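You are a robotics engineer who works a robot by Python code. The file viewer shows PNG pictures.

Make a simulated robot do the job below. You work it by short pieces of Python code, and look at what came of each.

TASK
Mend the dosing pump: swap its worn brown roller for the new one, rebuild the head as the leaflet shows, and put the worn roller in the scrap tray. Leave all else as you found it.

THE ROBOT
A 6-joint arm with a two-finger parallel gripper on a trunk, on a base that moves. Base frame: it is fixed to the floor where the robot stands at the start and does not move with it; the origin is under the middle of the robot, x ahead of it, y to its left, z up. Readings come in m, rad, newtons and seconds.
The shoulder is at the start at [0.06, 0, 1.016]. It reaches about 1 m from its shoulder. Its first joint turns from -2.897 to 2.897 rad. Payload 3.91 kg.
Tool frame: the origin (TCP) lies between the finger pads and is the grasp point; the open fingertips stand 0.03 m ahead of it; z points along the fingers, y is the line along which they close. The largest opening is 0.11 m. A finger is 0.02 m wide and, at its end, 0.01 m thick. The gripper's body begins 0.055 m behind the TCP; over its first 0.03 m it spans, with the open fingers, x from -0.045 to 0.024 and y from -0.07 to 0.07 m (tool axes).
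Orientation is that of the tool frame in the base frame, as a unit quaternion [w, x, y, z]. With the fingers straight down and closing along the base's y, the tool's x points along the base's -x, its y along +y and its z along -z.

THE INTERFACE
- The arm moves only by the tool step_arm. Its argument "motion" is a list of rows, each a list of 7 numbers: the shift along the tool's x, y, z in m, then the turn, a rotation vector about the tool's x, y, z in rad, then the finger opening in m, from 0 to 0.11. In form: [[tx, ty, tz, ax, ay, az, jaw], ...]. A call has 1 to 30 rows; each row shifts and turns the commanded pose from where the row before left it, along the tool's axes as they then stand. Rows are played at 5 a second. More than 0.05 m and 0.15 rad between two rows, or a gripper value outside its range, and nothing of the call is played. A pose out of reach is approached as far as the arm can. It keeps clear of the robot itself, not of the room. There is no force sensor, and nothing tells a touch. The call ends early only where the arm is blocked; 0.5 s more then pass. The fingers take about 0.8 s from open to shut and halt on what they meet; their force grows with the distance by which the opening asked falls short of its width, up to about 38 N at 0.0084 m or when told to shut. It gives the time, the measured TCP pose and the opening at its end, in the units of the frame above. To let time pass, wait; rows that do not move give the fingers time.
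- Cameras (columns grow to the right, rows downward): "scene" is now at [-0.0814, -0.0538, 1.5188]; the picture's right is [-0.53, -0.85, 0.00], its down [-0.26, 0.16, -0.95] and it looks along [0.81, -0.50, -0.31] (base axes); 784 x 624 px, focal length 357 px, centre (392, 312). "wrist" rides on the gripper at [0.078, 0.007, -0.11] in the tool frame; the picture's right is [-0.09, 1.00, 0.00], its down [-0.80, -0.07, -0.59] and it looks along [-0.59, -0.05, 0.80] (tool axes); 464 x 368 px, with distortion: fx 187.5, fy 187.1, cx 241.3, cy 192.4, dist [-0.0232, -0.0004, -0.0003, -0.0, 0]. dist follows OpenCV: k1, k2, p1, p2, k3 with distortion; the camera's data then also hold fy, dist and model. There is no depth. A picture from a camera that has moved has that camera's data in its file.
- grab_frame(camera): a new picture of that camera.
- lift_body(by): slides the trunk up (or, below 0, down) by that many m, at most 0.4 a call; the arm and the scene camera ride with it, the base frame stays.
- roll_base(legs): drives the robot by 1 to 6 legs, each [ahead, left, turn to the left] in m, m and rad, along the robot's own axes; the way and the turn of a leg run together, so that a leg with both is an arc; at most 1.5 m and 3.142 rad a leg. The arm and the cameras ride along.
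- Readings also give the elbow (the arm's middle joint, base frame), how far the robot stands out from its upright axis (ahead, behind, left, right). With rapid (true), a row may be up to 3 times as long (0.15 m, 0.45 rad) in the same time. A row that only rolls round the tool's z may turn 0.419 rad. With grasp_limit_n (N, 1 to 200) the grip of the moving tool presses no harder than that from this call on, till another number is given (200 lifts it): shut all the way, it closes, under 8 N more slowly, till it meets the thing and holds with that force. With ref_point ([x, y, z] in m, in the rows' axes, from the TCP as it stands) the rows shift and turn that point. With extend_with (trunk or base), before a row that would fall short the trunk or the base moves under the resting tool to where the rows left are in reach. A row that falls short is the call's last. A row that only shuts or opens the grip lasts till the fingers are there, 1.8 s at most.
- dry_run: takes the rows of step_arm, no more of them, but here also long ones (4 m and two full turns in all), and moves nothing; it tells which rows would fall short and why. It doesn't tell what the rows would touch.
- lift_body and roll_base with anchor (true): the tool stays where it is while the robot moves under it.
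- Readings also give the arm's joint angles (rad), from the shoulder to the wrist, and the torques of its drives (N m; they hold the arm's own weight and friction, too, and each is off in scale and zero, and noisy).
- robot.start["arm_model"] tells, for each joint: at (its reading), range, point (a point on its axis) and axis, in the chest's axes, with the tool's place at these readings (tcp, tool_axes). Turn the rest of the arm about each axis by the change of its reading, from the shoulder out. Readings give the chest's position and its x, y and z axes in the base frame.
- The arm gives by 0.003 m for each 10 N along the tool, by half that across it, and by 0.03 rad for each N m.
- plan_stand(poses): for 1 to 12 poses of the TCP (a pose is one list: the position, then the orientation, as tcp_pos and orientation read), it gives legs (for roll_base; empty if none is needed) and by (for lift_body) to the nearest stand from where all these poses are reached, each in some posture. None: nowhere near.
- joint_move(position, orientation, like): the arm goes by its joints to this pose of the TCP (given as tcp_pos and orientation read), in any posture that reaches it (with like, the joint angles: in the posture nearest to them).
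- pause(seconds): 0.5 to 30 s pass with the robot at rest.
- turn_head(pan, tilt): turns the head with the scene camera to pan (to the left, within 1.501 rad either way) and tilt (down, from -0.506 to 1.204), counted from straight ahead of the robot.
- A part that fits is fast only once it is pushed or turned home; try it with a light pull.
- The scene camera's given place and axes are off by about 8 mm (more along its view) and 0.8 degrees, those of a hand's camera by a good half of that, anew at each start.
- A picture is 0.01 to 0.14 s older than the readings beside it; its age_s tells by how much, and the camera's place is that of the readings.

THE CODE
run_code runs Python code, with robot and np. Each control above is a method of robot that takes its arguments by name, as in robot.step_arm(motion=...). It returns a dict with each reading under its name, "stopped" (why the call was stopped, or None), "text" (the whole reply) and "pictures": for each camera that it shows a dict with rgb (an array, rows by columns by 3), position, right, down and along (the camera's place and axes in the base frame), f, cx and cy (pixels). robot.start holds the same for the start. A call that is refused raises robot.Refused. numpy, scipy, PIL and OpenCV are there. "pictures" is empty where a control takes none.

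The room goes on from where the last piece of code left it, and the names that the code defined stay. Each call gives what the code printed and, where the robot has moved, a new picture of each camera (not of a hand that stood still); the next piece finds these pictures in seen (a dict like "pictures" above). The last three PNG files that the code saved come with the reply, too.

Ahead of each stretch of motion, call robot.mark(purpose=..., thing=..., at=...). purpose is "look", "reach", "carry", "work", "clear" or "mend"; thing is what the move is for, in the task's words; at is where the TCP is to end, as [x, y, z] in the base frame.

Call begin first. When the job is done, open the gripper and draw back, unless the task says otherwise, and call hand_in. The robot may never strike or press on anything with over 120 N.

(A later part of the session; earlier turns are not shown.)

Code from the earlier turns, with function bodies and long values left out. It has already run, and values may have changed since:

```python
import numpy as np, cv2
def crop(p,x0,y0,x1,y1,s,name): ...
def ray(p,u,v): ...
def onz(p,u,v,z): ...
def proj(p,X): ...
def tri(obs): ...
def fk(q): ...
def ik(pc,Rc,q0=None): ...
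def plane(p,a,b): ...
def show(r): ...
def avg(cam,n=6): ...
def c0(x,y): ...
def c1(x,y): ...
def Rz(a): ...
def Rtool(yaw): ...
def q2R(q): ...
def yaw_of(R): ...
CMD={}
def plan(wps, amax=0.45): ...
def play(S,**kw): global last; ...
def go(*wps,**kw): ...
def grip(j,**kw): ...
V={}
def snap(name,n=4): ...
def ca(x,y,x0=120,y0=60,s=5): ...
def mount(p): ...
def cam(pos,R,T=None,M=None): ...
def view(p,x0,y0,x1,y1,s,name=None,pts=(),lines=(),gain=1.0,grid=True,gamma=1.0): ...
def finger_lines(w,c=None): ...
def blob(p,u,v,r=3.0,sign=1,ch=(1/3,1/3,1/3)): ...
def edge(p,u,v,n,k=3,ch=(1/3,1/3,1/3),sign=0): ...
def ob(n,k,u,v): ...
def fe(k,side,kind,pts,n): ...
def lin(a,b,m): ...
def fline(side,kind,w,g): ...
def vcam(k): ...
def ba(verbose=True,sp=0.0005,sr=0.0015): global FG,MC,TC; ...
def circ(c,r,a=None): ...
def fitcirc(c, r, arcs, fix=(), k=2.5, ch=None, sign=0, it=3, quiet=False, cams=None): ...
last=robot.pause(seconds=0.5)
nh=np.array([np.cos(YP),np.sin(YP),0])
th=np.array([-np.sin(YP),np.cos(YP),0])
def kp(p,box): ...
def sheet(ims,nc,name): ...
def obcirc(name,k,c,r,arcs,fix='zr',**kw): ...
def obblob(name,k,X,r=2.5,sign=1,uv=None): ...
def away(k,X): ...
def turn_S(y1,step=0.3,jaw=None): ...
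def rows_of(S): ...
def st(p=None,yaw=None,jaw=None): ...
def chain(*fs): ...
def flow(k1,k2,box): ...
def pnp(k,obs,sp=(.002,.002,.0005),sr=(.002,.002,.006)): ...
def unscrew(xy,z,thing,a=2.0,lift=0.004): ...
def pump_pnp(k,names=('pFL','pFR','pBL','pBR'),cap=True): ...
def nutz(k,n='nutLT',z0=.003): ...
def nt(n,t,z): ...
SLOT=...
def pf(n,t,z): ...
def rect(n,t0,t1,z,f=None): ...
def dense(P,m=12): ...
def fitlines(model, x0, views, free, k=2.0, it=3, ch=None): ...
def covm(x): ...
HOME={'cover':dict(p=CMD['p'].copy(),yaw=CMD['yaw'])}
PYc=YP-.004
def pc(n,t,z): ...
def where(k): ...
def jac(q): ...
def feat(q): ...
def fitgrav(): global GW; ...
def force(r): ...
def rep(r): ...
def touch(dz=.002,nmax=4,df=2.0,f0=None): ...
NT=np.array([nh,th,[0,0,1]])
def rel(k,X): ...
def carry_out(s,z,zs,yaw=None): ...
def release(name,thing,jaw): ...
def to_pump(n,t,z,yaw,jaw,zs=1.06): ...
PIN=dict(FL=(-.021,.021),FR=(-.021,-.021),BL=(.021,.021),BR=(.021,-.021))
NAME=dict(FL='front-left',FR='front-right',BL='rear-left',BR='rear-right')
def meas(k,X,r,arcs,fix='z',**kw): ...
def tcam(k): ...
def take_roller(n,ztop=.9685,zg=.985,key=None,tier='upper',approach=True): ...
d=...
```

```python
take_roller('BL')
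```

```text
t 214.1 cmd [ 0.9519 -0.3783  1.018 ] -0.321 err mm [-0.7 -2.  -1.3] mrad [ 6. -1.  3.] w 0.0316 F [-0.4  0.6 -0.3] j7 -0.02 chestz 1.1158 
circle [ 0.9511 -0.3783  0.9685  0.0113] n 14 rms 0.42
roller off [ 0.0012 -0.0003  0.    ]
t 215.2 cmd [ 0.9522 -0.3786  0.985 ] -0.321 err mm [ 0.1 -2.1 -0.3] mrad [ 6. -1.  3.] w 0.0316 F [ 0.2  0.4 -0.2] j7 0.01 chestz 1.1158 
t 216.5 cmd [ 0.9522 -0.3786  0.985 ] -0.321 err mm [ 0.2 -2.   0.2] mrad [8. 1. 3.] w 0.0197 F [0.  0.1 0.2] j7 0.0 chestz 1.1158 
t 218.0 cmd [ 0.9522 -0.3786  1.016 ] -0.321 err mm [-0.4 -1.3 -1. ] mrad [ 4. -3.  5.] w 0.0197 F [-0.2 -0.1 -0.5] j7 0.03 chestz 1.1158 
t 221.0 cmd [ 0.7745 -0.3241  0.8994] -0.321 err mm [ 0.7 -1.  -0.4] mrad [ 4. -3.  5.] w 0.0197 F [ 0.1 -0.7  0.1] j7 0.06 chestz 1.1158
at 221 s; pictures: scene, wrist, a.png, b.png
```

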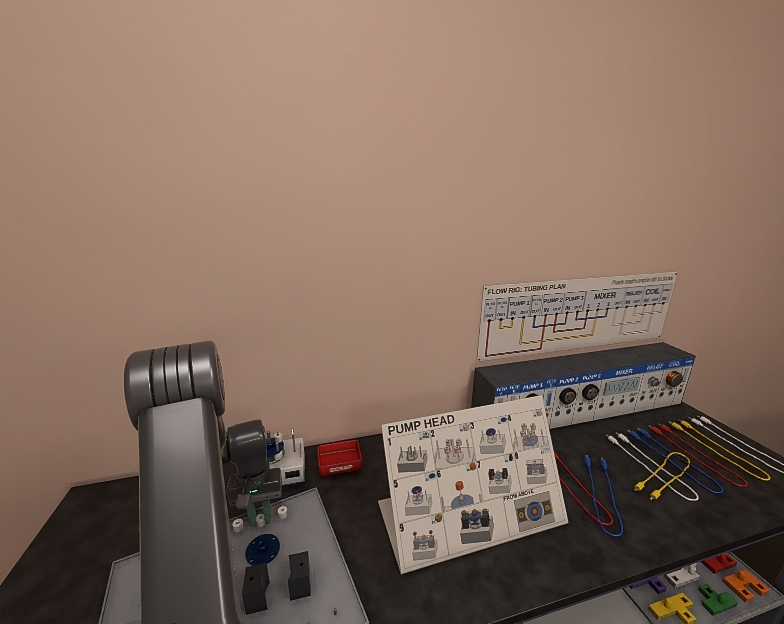

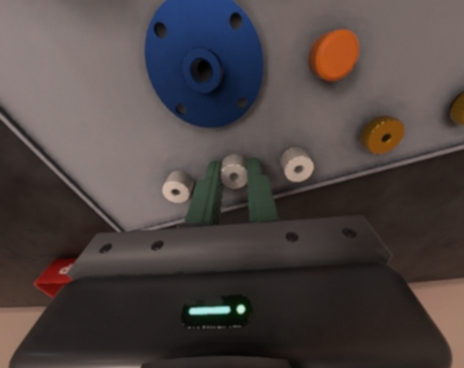

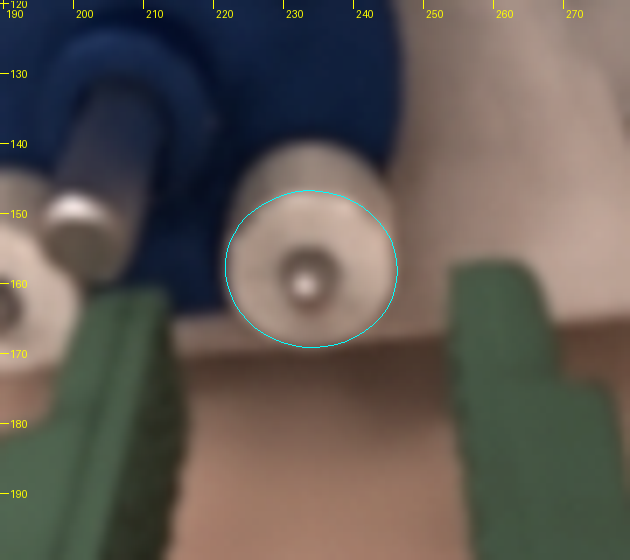

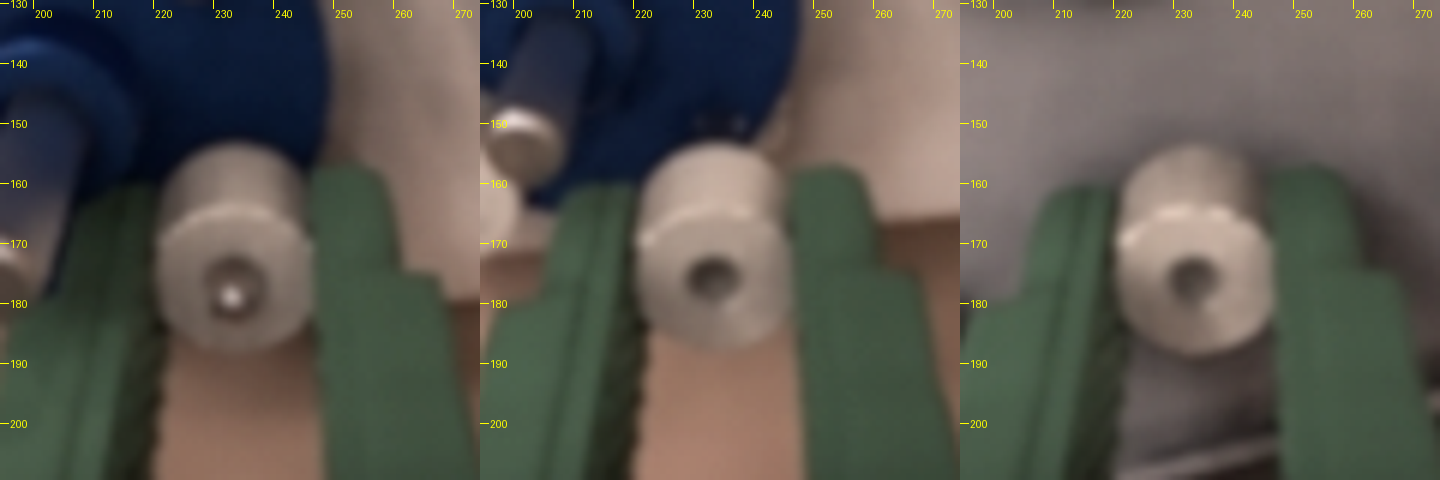

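```python
release('BL','upper rear-left roller',.032)
take_roller('BR')
```

```text
t 222.0 cmd [ 0.7745 -0.3241  0.8994] -0.321 err mm [ 0.8 -0.7  0. ] mrad [ 4. -3.  5.] w 0.0317 F [ 0.1 -0.7  0.2] j7 0.13 chestz 1.1158 
t 225.0 cmd [ 0.9387 -0.4182  1.018 ] -0.321 err mm [-0.  -1.4 -2.3] mrad [ 4. -3.  5.] w 0.0317 F [ 0.3  0.4 -0.3] j7 0.01 chestz 1.1158 
circle [ 0.937  -0.4188  0.9685  0.0113] n 14 rms 0.7
roller off [ 0.0006 -0.0011  0.    ]
t 226.3 cmd [ 0.9387 -0.4189  0.985 ] -0.321 err mm [ 0.1 -1.7 -0.1] mrad [ 4. -3.  5.] w 0.0317 F [-0.1  0.1  0.3] j7 0.02 chestz 1.1158 
t 227.2 cmd [ 0.9387 -0.4189  0.985 ] -0.321 err mm [ 0.5 -2.2 -0.3] mrad [ 4. -1.  3.] w 0.0198 F [-0.   0.1  0.4] j7 0.11 chestz 1.1158 
t 228.7 cmd [ 0.9387 -0.4189  1.016 ] -0.321 err mm [-1.3 -1.2 -0.5] mrad [ 4. -1.  3.] w 0.0197 F [-0.   0.  -0.2] j7 0.05 chestz 1.1158 
t 231.8 cmd [ 0.7548 -0.4228  0.8994] -0.321 err mm [-0.6 -1.9 -1.3] mrad [ 2. -0.  1.] w 0.0197 F [ 0.1 -0.9  0.6] j7 0.04 chestz 1.1158
at 232 s; pictures: scene, wrist, a.png, b.png
```

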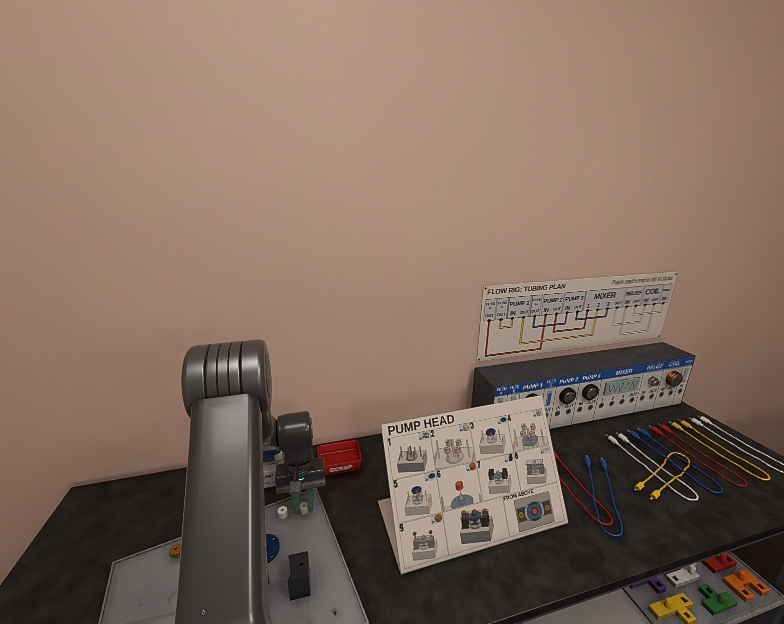

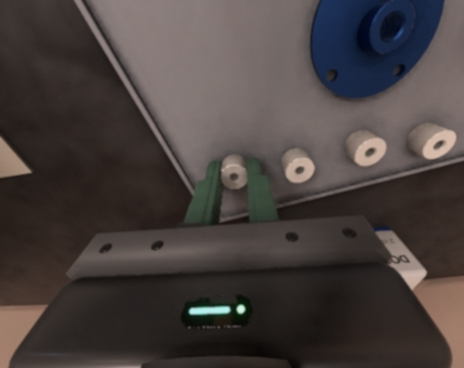

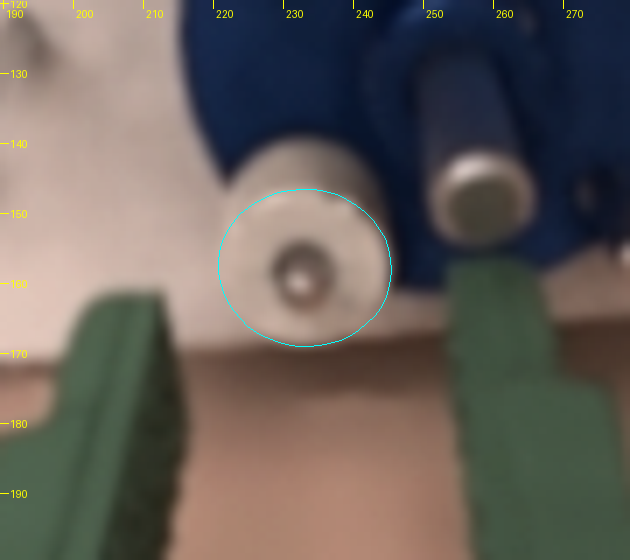

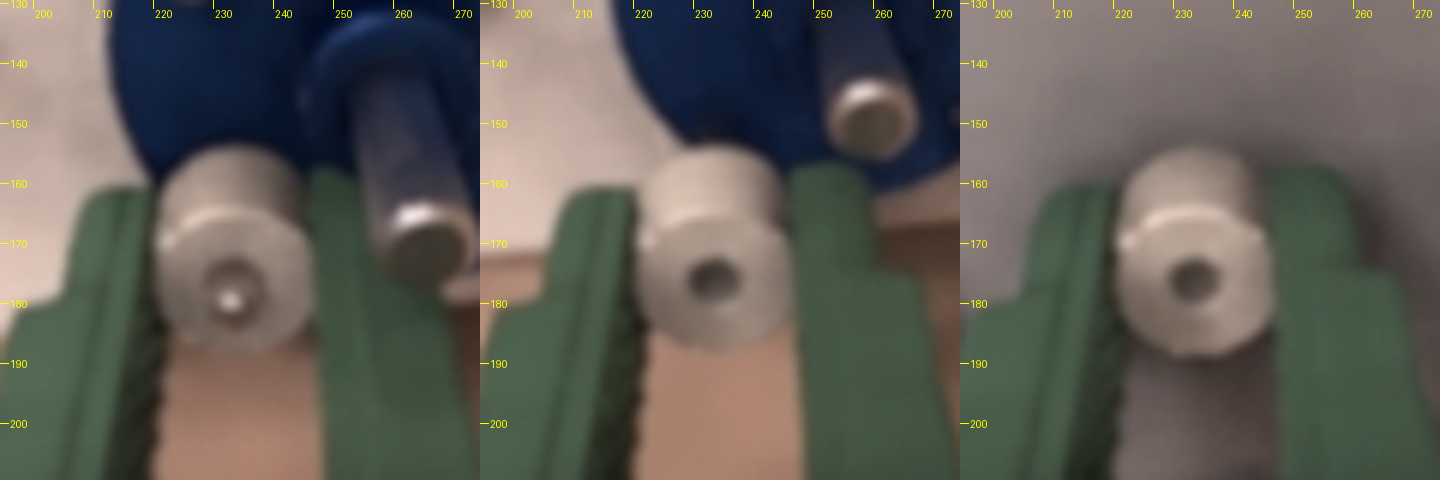

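```python
release('BR','upper rear-right roller',.032)
robot.mark(purpose='reach',thing='middle blue disc',at=pc(0,0,.983).tolist())
to_pump(0,0,1.02,PYc,.035)
k='k0';p=snap(k)
d=meas(k,pc(0,0,.9505),.0352,[(-20,20),(95,115),(245,265)]);print('disc',(d[:3]-pc(0,0,0))@NT.T)
c=tcam(k);view(p,185,105,285,200,11,'a.png',lines=[proj(c,circ(d[:3],d[3])),proj(c,circ([d[0],d[1],.964],.0105))],pts=[proj(c,pc(*PIN[n],.9755)) for n in PIN],gain=1.4,gamma=.7)
```

```text
t 232.6 cmd [ 0.7548 -0.4228  0.8994] -0.321 err mm [-0.3 -1.9 -1.4] mrad [ 2. -0.  1.] w 0.0314 F [-0.5 -0.9  0. ] j7 0.07 chestz 1.1158 
t 235.7 cmd [ 0.9235 -0.391   1.02  ] -0.321 err mm [-0.3 -2.6 -2.4] mrad [ 4. -1.  1.] w 0.0357 F [0.1 0.3 0.2] j7 0.06 chestz 1.1158 
circle [ 0.9241 -0.3918  0.9505  0.0356] n 12 rms 0.67
disc [ 0.0008 -0.0006  0.9505]
at 236 s; pictures: scene, wrist, a.png
```

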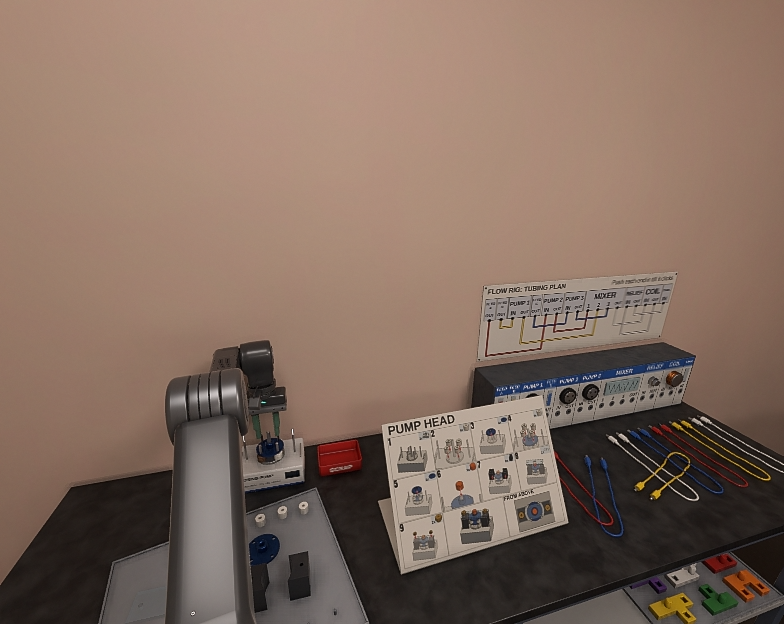

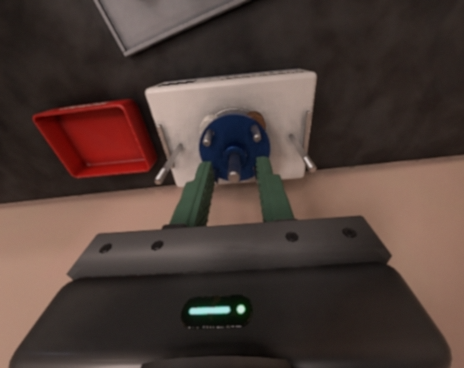

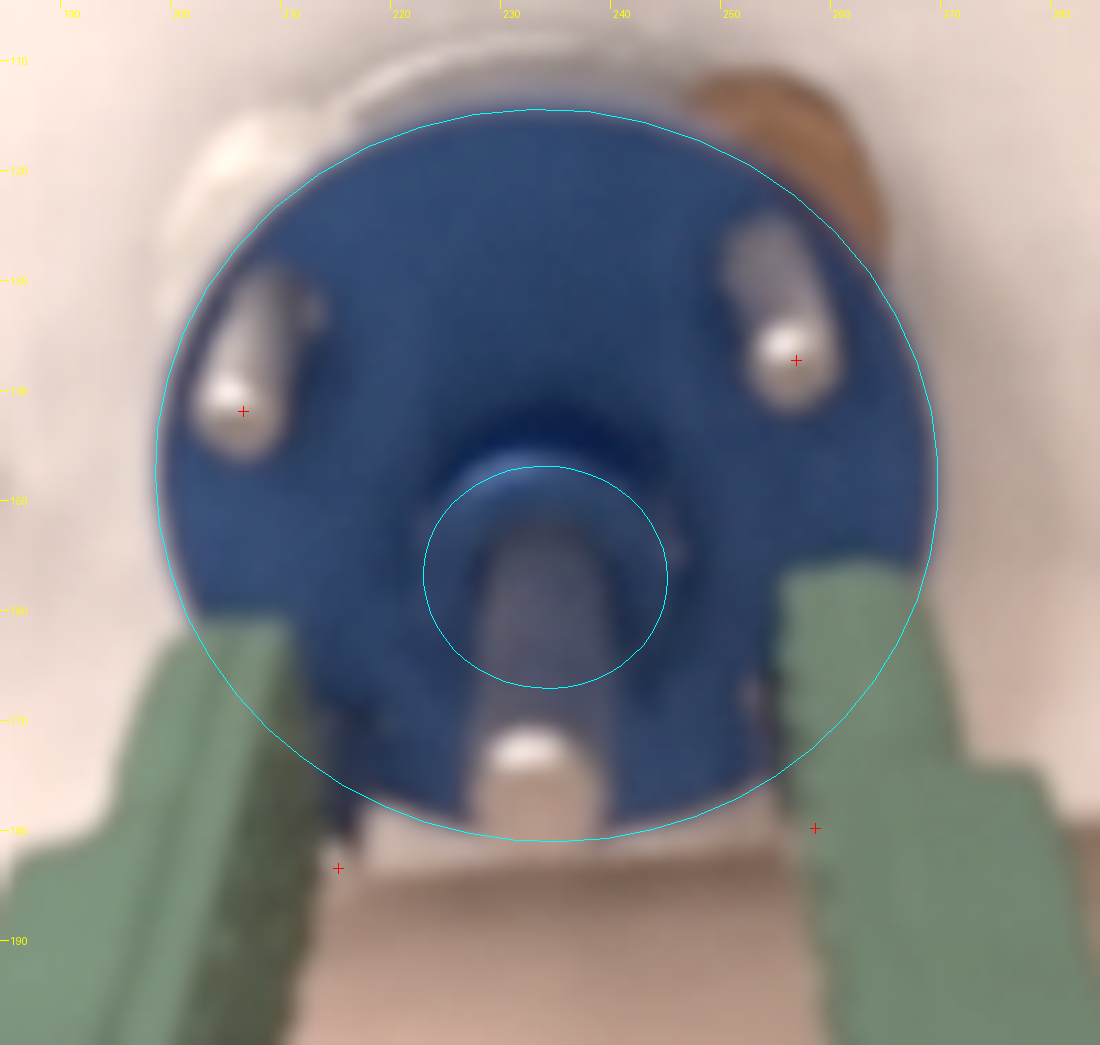

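```python
go(dict(p=pc(0.0002,-.0003,.9828),v=.05));snap('k1')
grip(0.0,grasp_limit_n=30);snap('k2');HOME['disc1']=dict(p=CMD['p'].copy(),yaw=CMD['yaw'])
assert .018<last['width']<.023
s=SLOT['disc1']
robot.mark(purpose='carry',thing='middle blue disc',at=nt(*s,.904).tolist())
go(dict(p=pc(0.0002,-.0003,1.018),v=.03));snap('k3')
sheet([view(V[k],180,105,290,205,5,gain=1.3,gamma=.75) for k in('k1','k2','k3')],3,'a.png')
```

```text
t 237.1 cmd [ 0.9236 -0.3913  0.9828] -0.321 err mm [-0.7 -1.7 -0.9] mrad [ 4. -1.  1.] w 0.0357 F [0.  0.4 0.2] j7 0.1 chestz 1.1158 
t 238.5 cmd [ 0.9236 -0.3913  0.9828] -0.321 err mm [-0.7 -1.6 -0.7] mrad [0. 2. 1.] w 0.0196 F [-0.7  0.5 -0. ] j7 0.01 chestz 1.1157 
t 240.3 cmd [ 0.9236 -0.3913  1.018 ] -0.321 err mm [-1.9 -1.5 -2.4] mrad [4. 1. 1.] w 0.0196 F [-0.6  0.6 -1.3] j7 0.0 chestz 1.1158
at 240 s; pictures: scene, wrist, a.png
```

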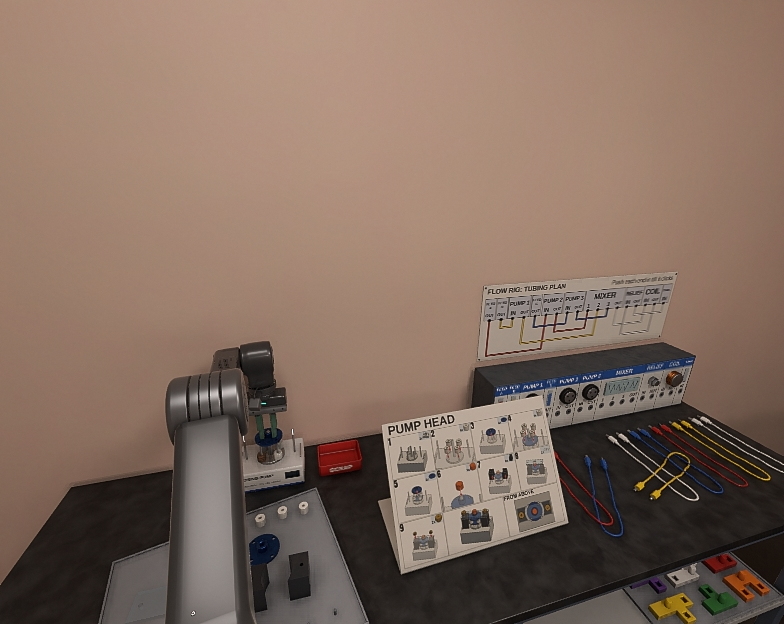

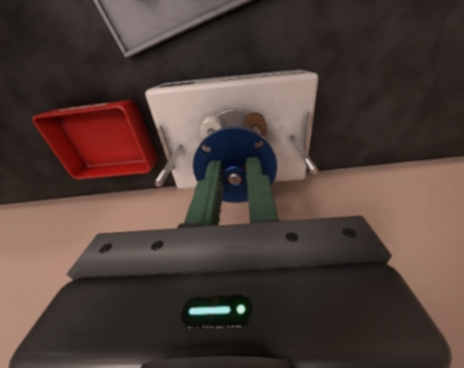

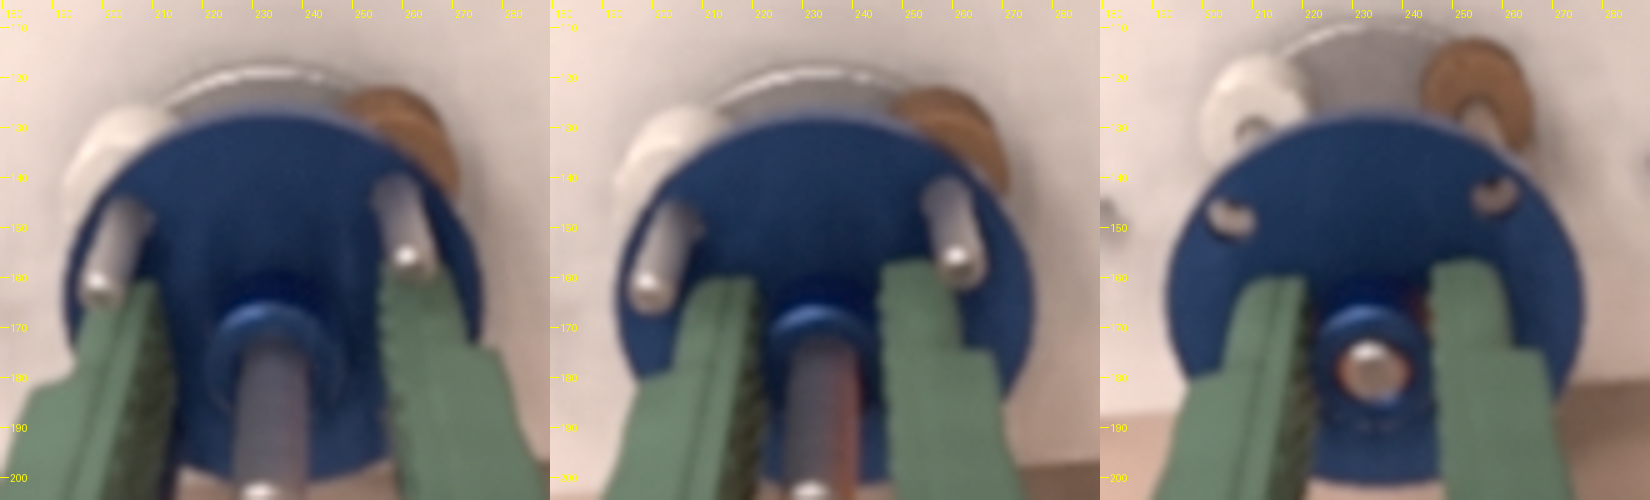

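```python
go(dict(p=pc(0.0002,-.0003,1.043),v=.04));snap('k4')
carry_out(s,.9012,1.06);snap('k5')
sheet([view(V[k],180,105,290,205,5,gain=1.3,gamma=.75) for k in('k4','k5')],3,'a.png')
```

```text
t 241.7 cmd [ 0.9236 -0.3913  1.043 ] -0.321 err mm [-0.7 -0.7  0.3] mrad [ 4. -1.  1.] w 0.0196 F [-0.1 -0.  -0.5] j7 0.05 chestz 1.1158 
t 245.0 cmd [ 0.674  -0.3964  0.9012] -0.321 err mm [-1.1 -2.8  0. ] mrad [-0. -2.  3.] w 0.0196 F [-0.2 -1.8  3. ] j7 0.09 chestz 1.116
at 245 s; pictures: scene, wrist, a.png
```

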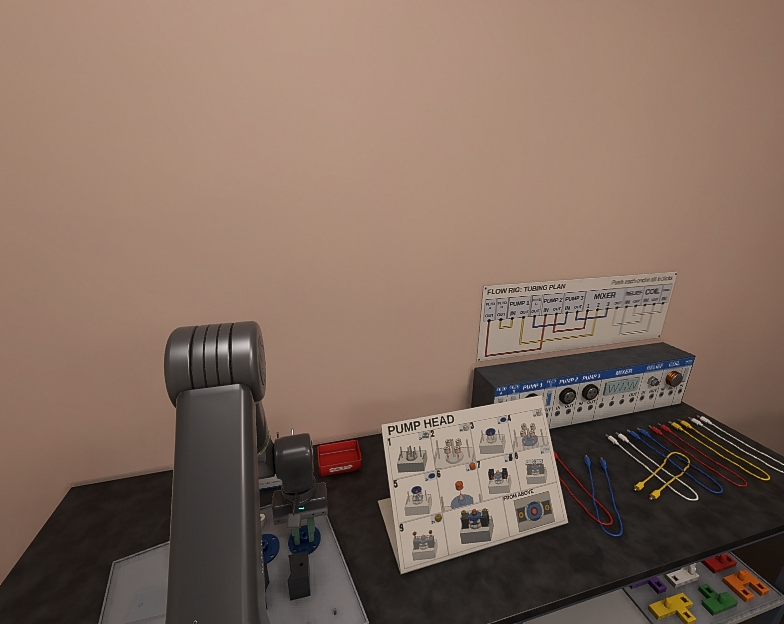

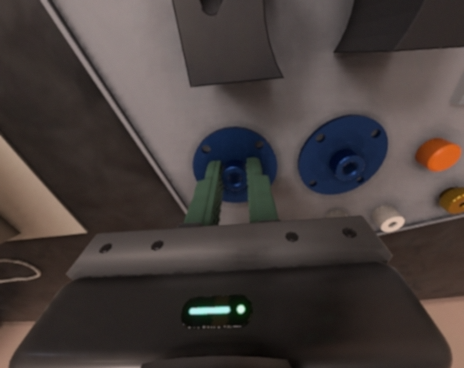

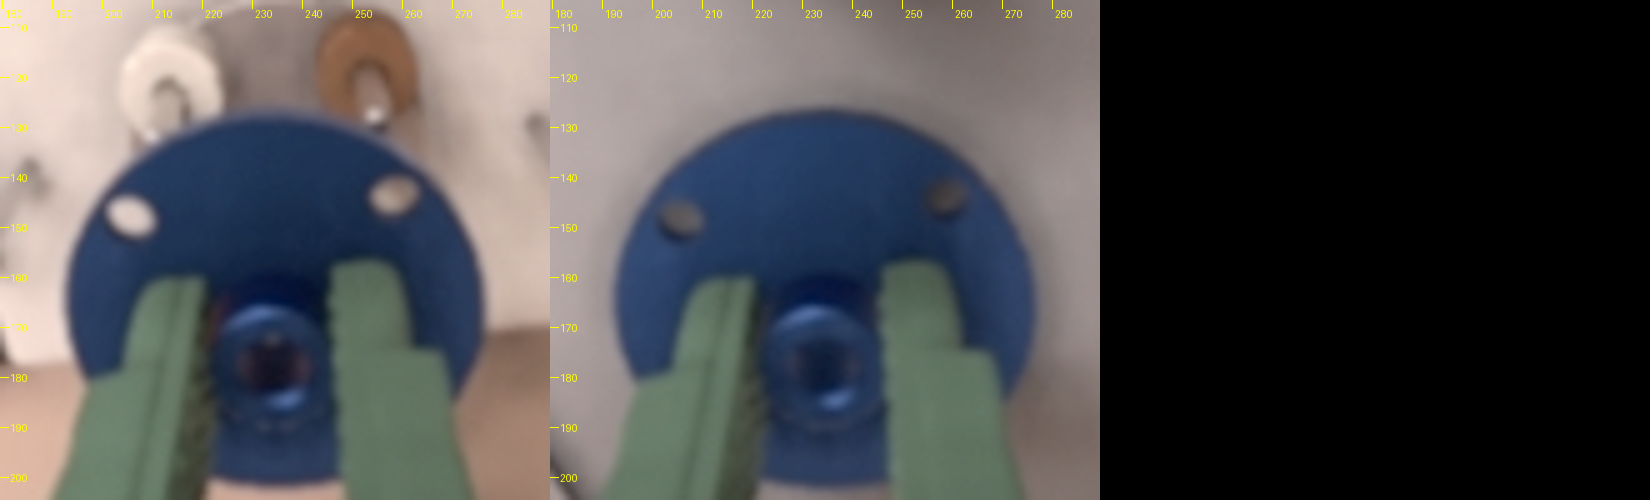

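```python
release('disc1','middle blue disc',.035)
robot.mark(purpose='reach',thing='worn brown roller',at=pc(-.023,.021,.9625).tolist())
to_pump(-.023,.021,1.012,PYc,.032,zs=1.05)
k='pre_worn';p=snap(k)
x=meas(k,pc(-.021,.021,.946),.011,[(60,130),(230,300)],fix='z');print((x[:3]-pc(-.021,.021,0))@NT.T)
xb=meas(k,[x[0],x[1],.928],x[3],[(150,210)],fix='xyr')
c=tcam(k);view(p,165,110,275,215,10,'a.png',lines=[proj(c,circ(q[:3],q[3])) for q in(x,xb)],pts=[proj(c,pc(*PIN[n],.9755)) for n in PIN],gain=1.2,gamma=.85)
V['Sw']=avg('scene',6);view(V['Sw'],235,410,305,475,14,'b.png',gain=1.5)
```

```text
t 245.6 cmd [ 0.674  -0.3964  0.9012] -0.321 err mm [-0.7 -2.4 -0.3] mrad [0. 2. 1.] w 0.0346 F [-1.7 -2.4  2.9] j7 0.07 chestz 1.1159 
t 248.8 cmd [ 0.9083 -0.3638  1.012 ] -0.321 err mm [ 0.  -0.8 -2. ] mrad [-0. -2.  3.] w 0.0328 F [-0.1  0.3  0.3] j7 0.08 chestz 1.1149 
circle [ 0.9113 -0.3643  0.946   0.0119] n 18 rms 0.76
[0.001  0.0004 0.946 ]
circle [ 0.9113 -0.3643  0.9323  0.0119] n 8 rms 0.66
at 249 s; pictures: scene, wrist, a.png, b.png
```

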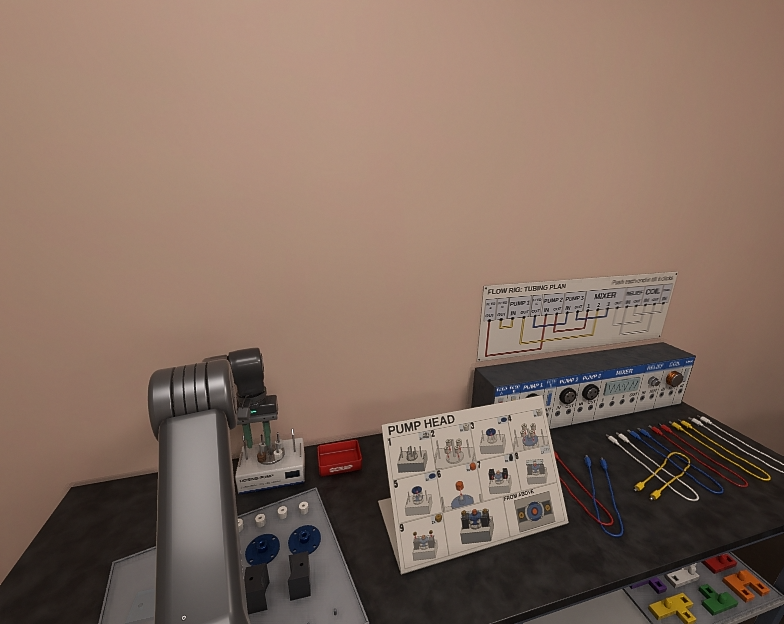

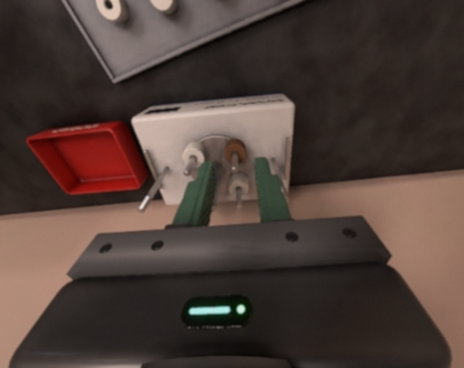

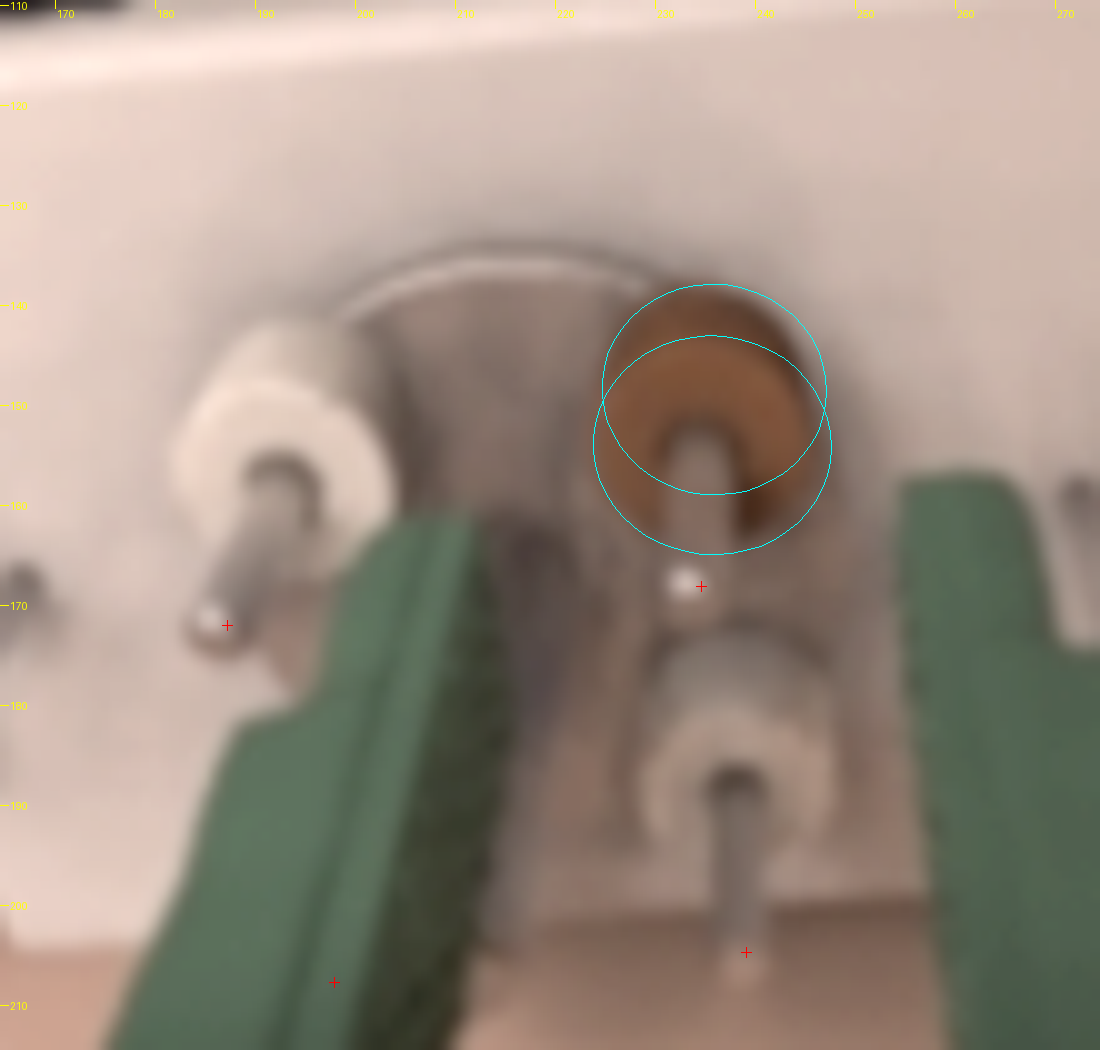

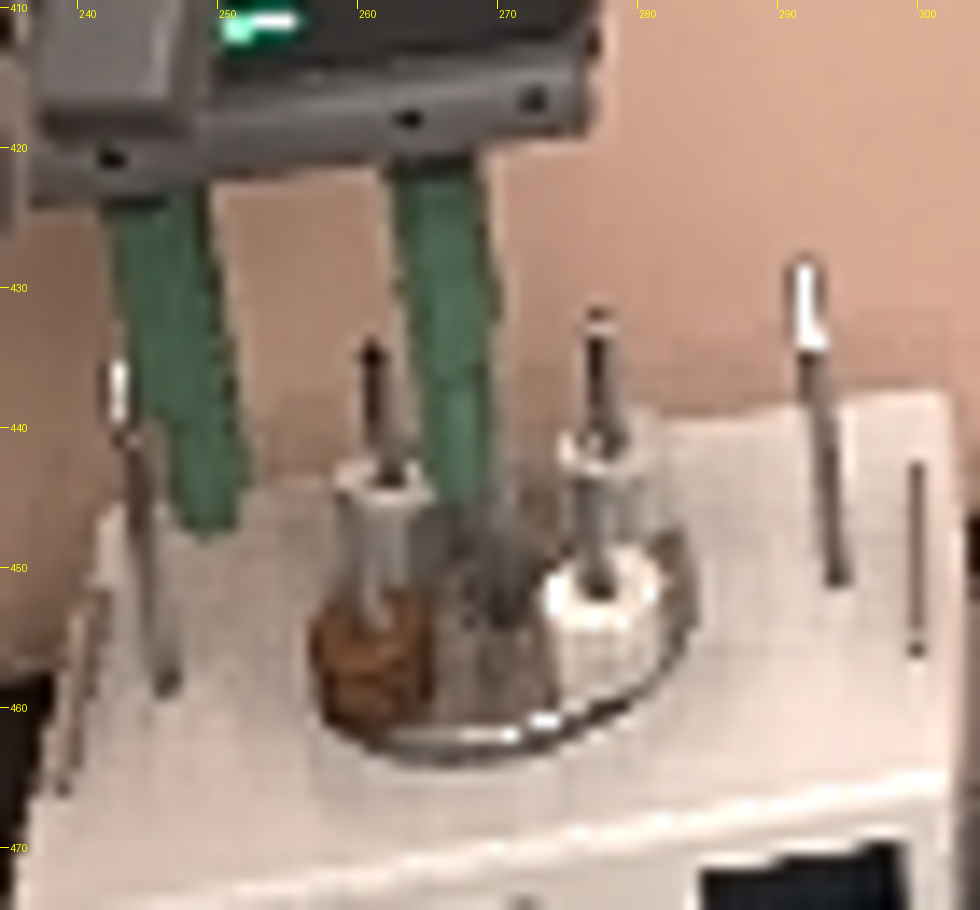

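```python
go(dict(p=pc(-.023,.0207,.9635),v=.05));snap('open_worn')
grip(0.0,grasp_limit_n=25);snap('held_worn');HOME['worn']=dict(p=CMD['p'].copy(),yaw=CMD['yaw'])
assert .016<last['width']<.024
s=SLOT['worn'];robot.mark(purpose='carry',thing='worn brown roller',at=nt(*s,.9).tolist())
go(dict(p=pc(-.023,.0207,1.017),v=.045));snap('up_worn')
sheet([view(V[k+'worn'],195,130,275,210,6,gain=1.2) for k in('open_','held_','up_')],3,'b.png')
```

```text
t 250.4 cmd [ 0.9082 -0.3641  0.9635] -0.321 err mm [-0.6 -1.2 -1.9] mrad [-0. -2.  3.] w 0.0328 F [-0.1 -0.   0.2] j7 0.04 chestz 1.1149 
t 251.5 cmd [ 0.9082 -0.3641  0.9635] -0.321 err mm [-0.4 -1.2 -1.6] mrad [ 2. -0.  3.] w 0.0196 F [ 0.9 -1.6  0. ] j7 0.12 chestz 1.1149 
t 253.2 cmd [ 0.9082 -0.3641  1.017 ] -0.321 err mm [-0.7 -1.1 -0.7] mrad [ 2. -0.  3.] w 0.0195 F [-0.   0.1 -0. ] j7 0.11 chestz 1.1149
at 253 s; pictures: scene, wrist, b.png
```

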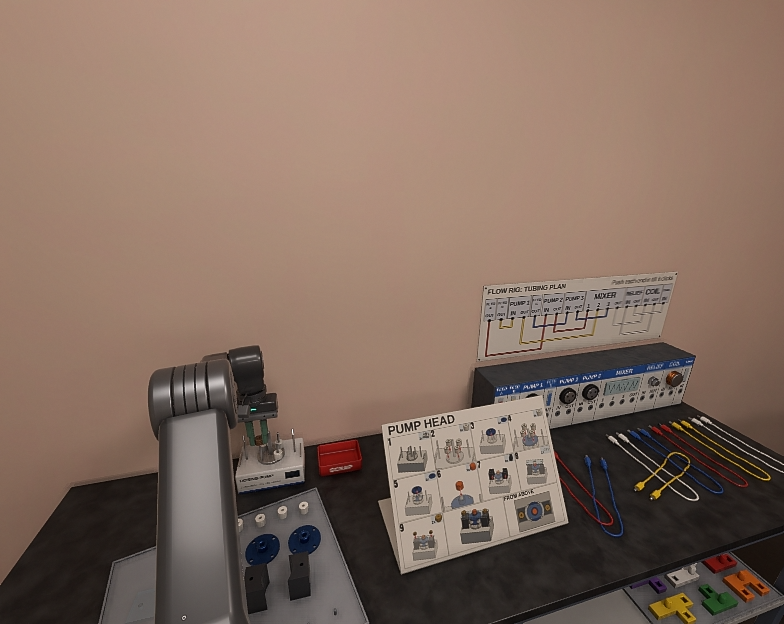

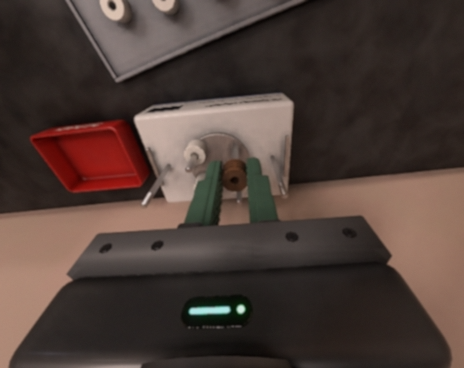

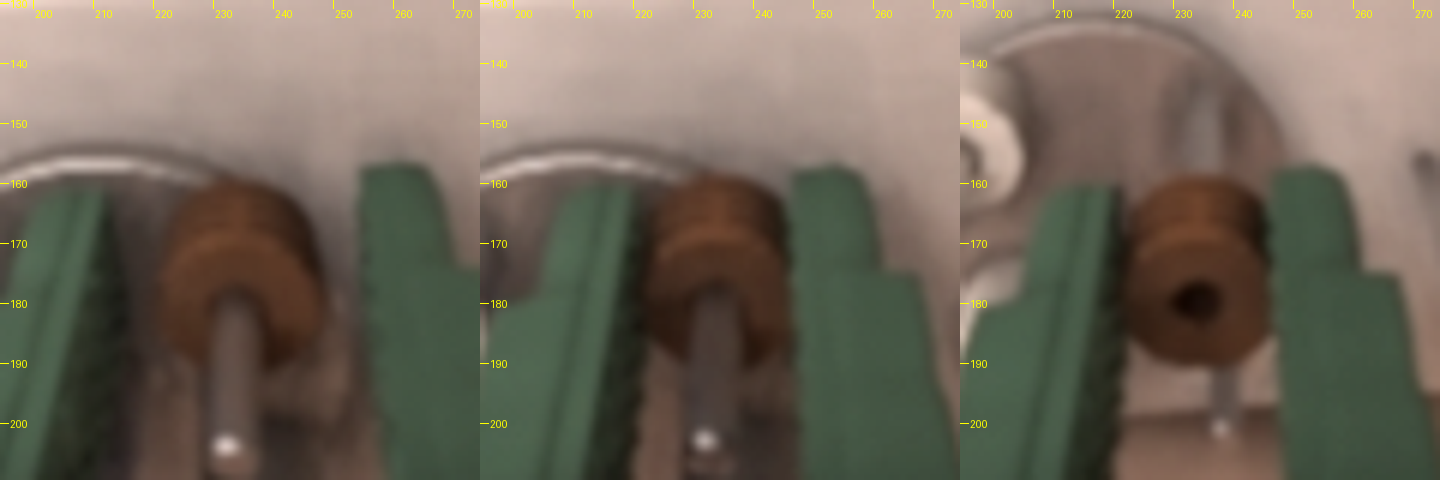

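```python
carry_out(s,.8992,1.035);snap('down_worn')
release('worn','worn brown roller',.034)
NEW=np.array([0.5333+.0007,-0.0484+.0015,0])
robot.mark(purpose='reach',thing='new roller',at=(NEW+[0,0,.8995]).tolist())
go(dict(p=CMD['p']+[0,0,.055],v=.15,r=.025),dict(p=NEW-.002*nh+[0,0,.955],jaw=.036,v=.2,r=.015),dict(p=NEW-.002*nh+[0,0,.93],v=.05))
k='pre_new';p=snap(k)
x=meas(k,NEW+[0,0,.883],.0113,[(-70,70)],fix='z',k=4);print((x[:3]-NEW)@NT.T)
xb=meas(k,[x[0],x[1],.865],x[3],[(140,220)],fix='xyr')
c=tcam(k);view(p,185,120,285,200,9,'a.png',lines=[proj(c,circ(q[:3],q[3])) for q in(x,xb)],gain=1.1)
```

```text
t 257.0 cmd [ 0.5923 -0.196   0.8992] -0.321 err mm [-1.  -0.2  1.2] mrad [ 2. -2.  3.] w 0.0195 F [ 1.8 -3.2  0.9] j7 0.05 chestz 1.1153 
t 258.4 cmd [ 0.5923 -0.196   0.8992] -0.321 err mm [-1.7 -1.5 -1.2] mrad [ 2. -0.  3.] w 0.0335 F [ 0.7 -2.5 -2.6] j7 0.02 chestz 1.1152 
t 260.7 cmd [ 0.5321 -0.0463  0.93  ] -0.321 err mm [-3.4 -1.2 -2.1] mrad [ 4. -1.  1.] w 0.0357 F [ 2.6 -2.4 -2.8] j7 0.02 chestz 1.1149 
Traceback (most recent call last):
  File "code78", line 7, in <module>
    x=meas(k,NEW+[0,0,.883],.0113,[(-70,70)],fix='z',k=4);print((x[:3]-NEW)@NT.T)
TypeError: meas() got multiple values for argument 'k'
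at 261 s; pictures: scene, wrist
```

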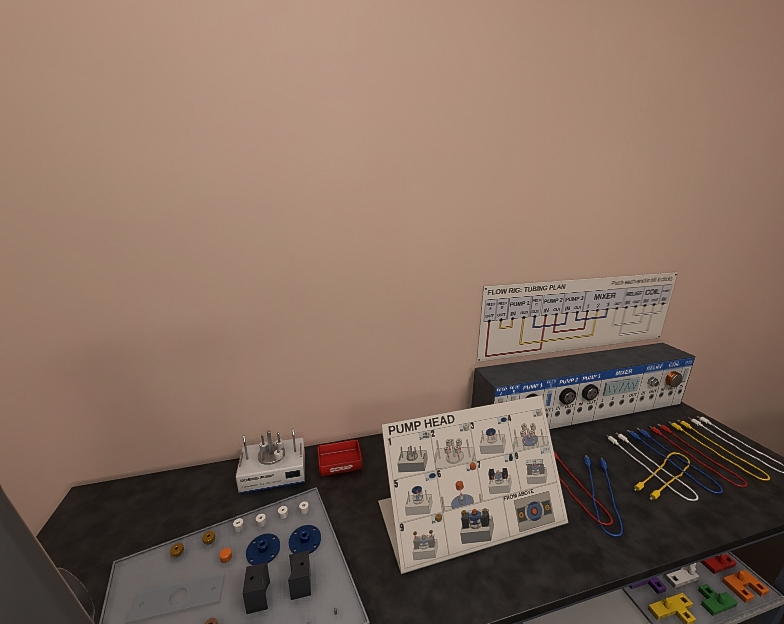

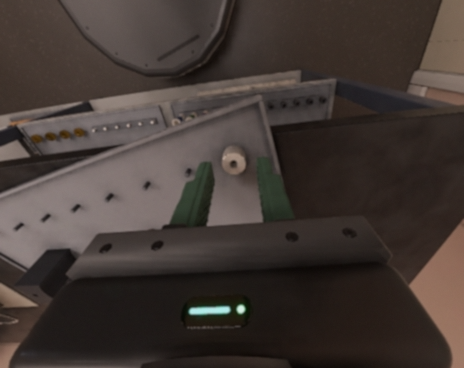

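```python
def meas(kk,X,r,arcs,fix='z',**kw): return fitcirc(X,r,{kk:arcs},fix=fix,cams={kk:tcam(kk)},**kw)
k='pre_new';p=V[k]
x=meas(k,NEW+[0,0,.883],.0113,[(-70,70)],fix='z',k=4);print((x[:3]-NEW)@NT.T)
xb=meas(k,[x[0],x[1],.865],x[3],[(140,220)],fix='xyr')
c=tcam(k);view(p,185,120,285,200,9,'a.png',lines=[proj(c,circ(q[:3],q[3])) for q in(x,xb)],gain=1.1)
V['Sall']=avg('scene',6);view(V['Sall'],100,410,380,624,5,'b.png',gain=1.4)
```

```text
circle [ 0.5339 -0.0484  0.883   0.0113] n 18 rms 0.21
[ 0.0004 -0.0014  0.883 ]
circle [ 0.5339 -0.0484  0.8694  0.0113] n 11 rms 0.53
at 261 s; pictures: a.png, b.png
```

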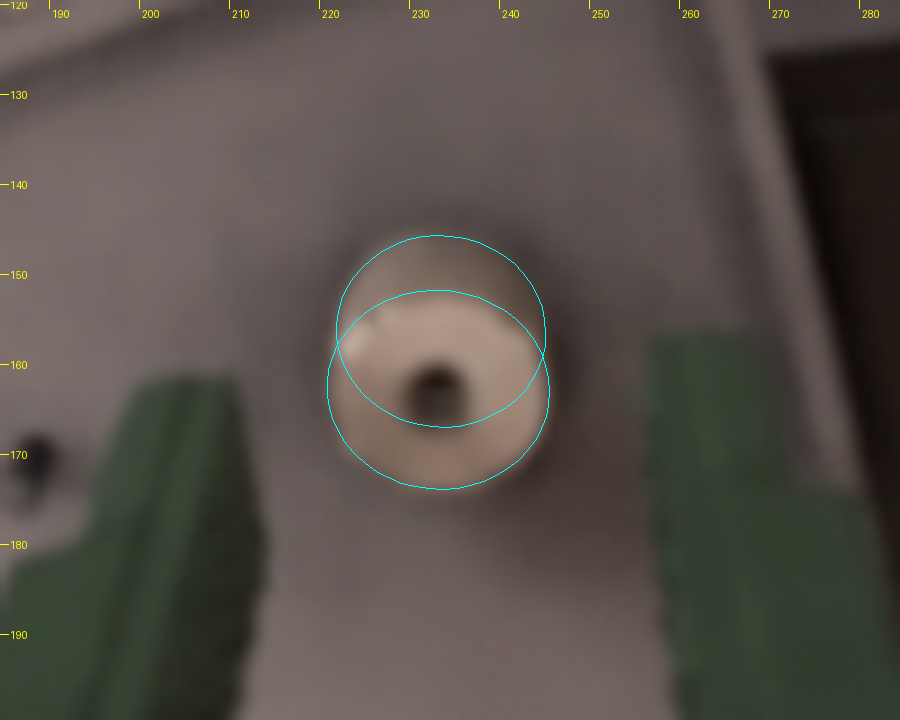

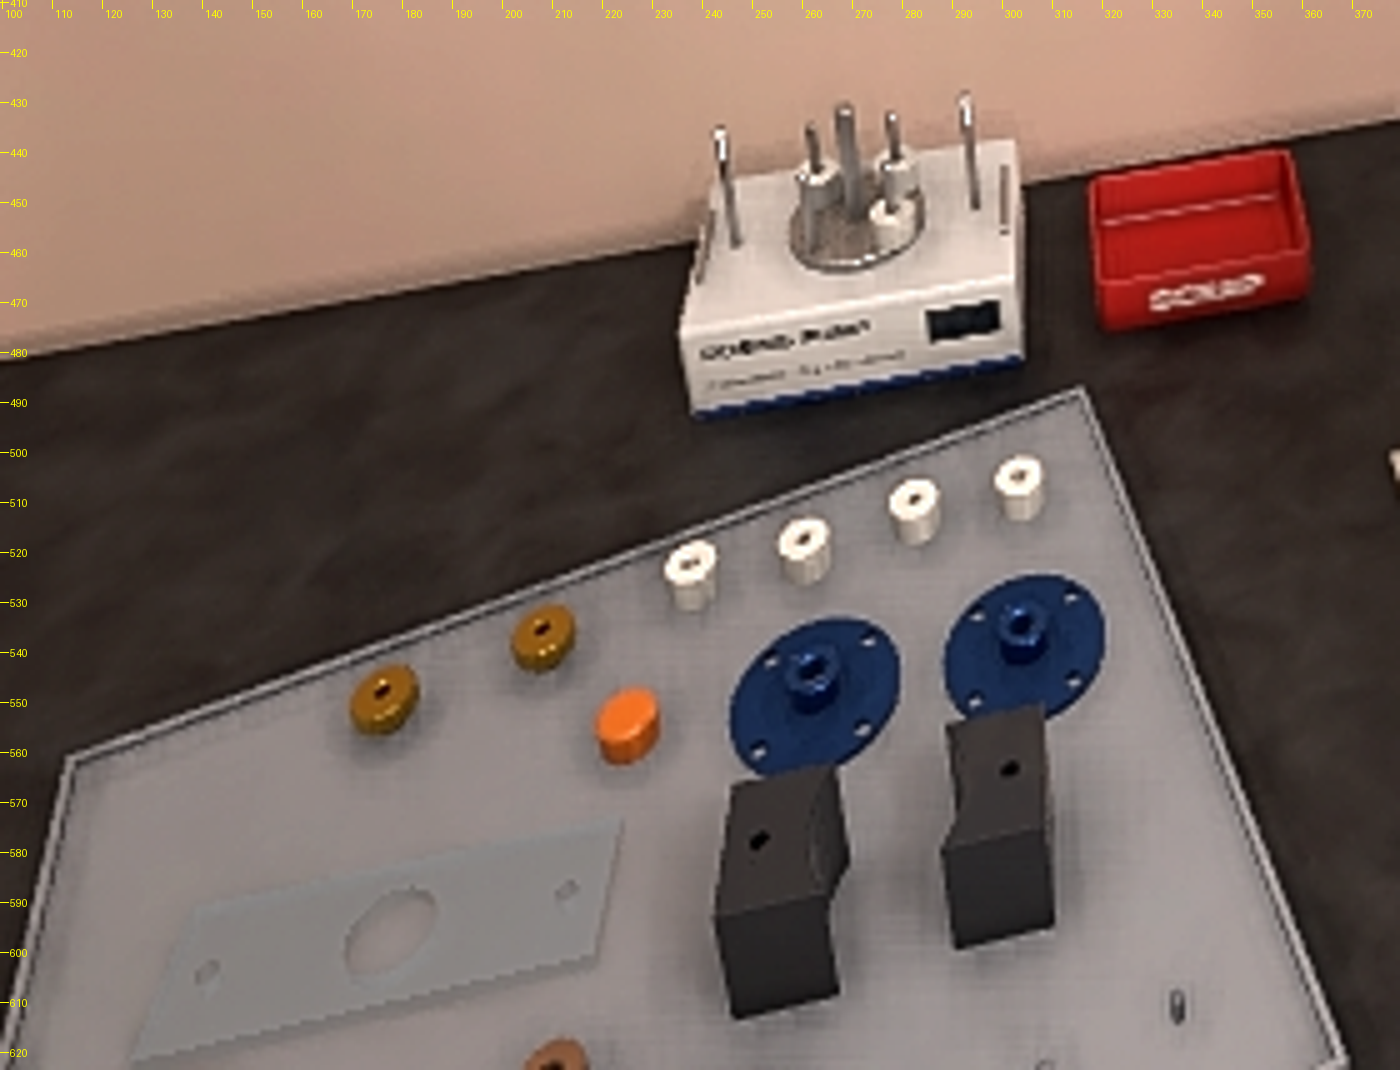

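```python
G=NEW-.0018*nh-.0013*th
go(dict(p=G+[0,0,.9],jaw=.033,v=.05));snap('open_new')
grip(0.0,grasp_limit_n=25);snap('held_new')
assert .018<last['width']<.024
robot.mark(purpose='carry',thing='new roller',at=HOME['worn']['p'].tolist())
sheet([view(V[k],195,130,275,210,6,gain=1.3) for k in('open_new','held_new','up_FL')],3,'b.png')
```

```text
t 263.0 cmd [ 0.5319 -0.0476  0.9   ] -0.321 err mm [-2.3 -1.9 -1.9] mrad [ 3. -5.  1.] w 0.0327 F [ 4.8 -4.8 -3.3] j7 -0.25 chestz 1.1149 
t 264.0 cmd [ 0.5319 -0.0476  0.9   ] -0.321 err mm [-2.3 -2.7 -2. ] mrad [-1. -8.  3.] w 0.0206 F [ 1.3 -2.2 -1.2] j7 0.05 chestz 1.1149
at 264 s; pictures: scene, wrist, b.png
```

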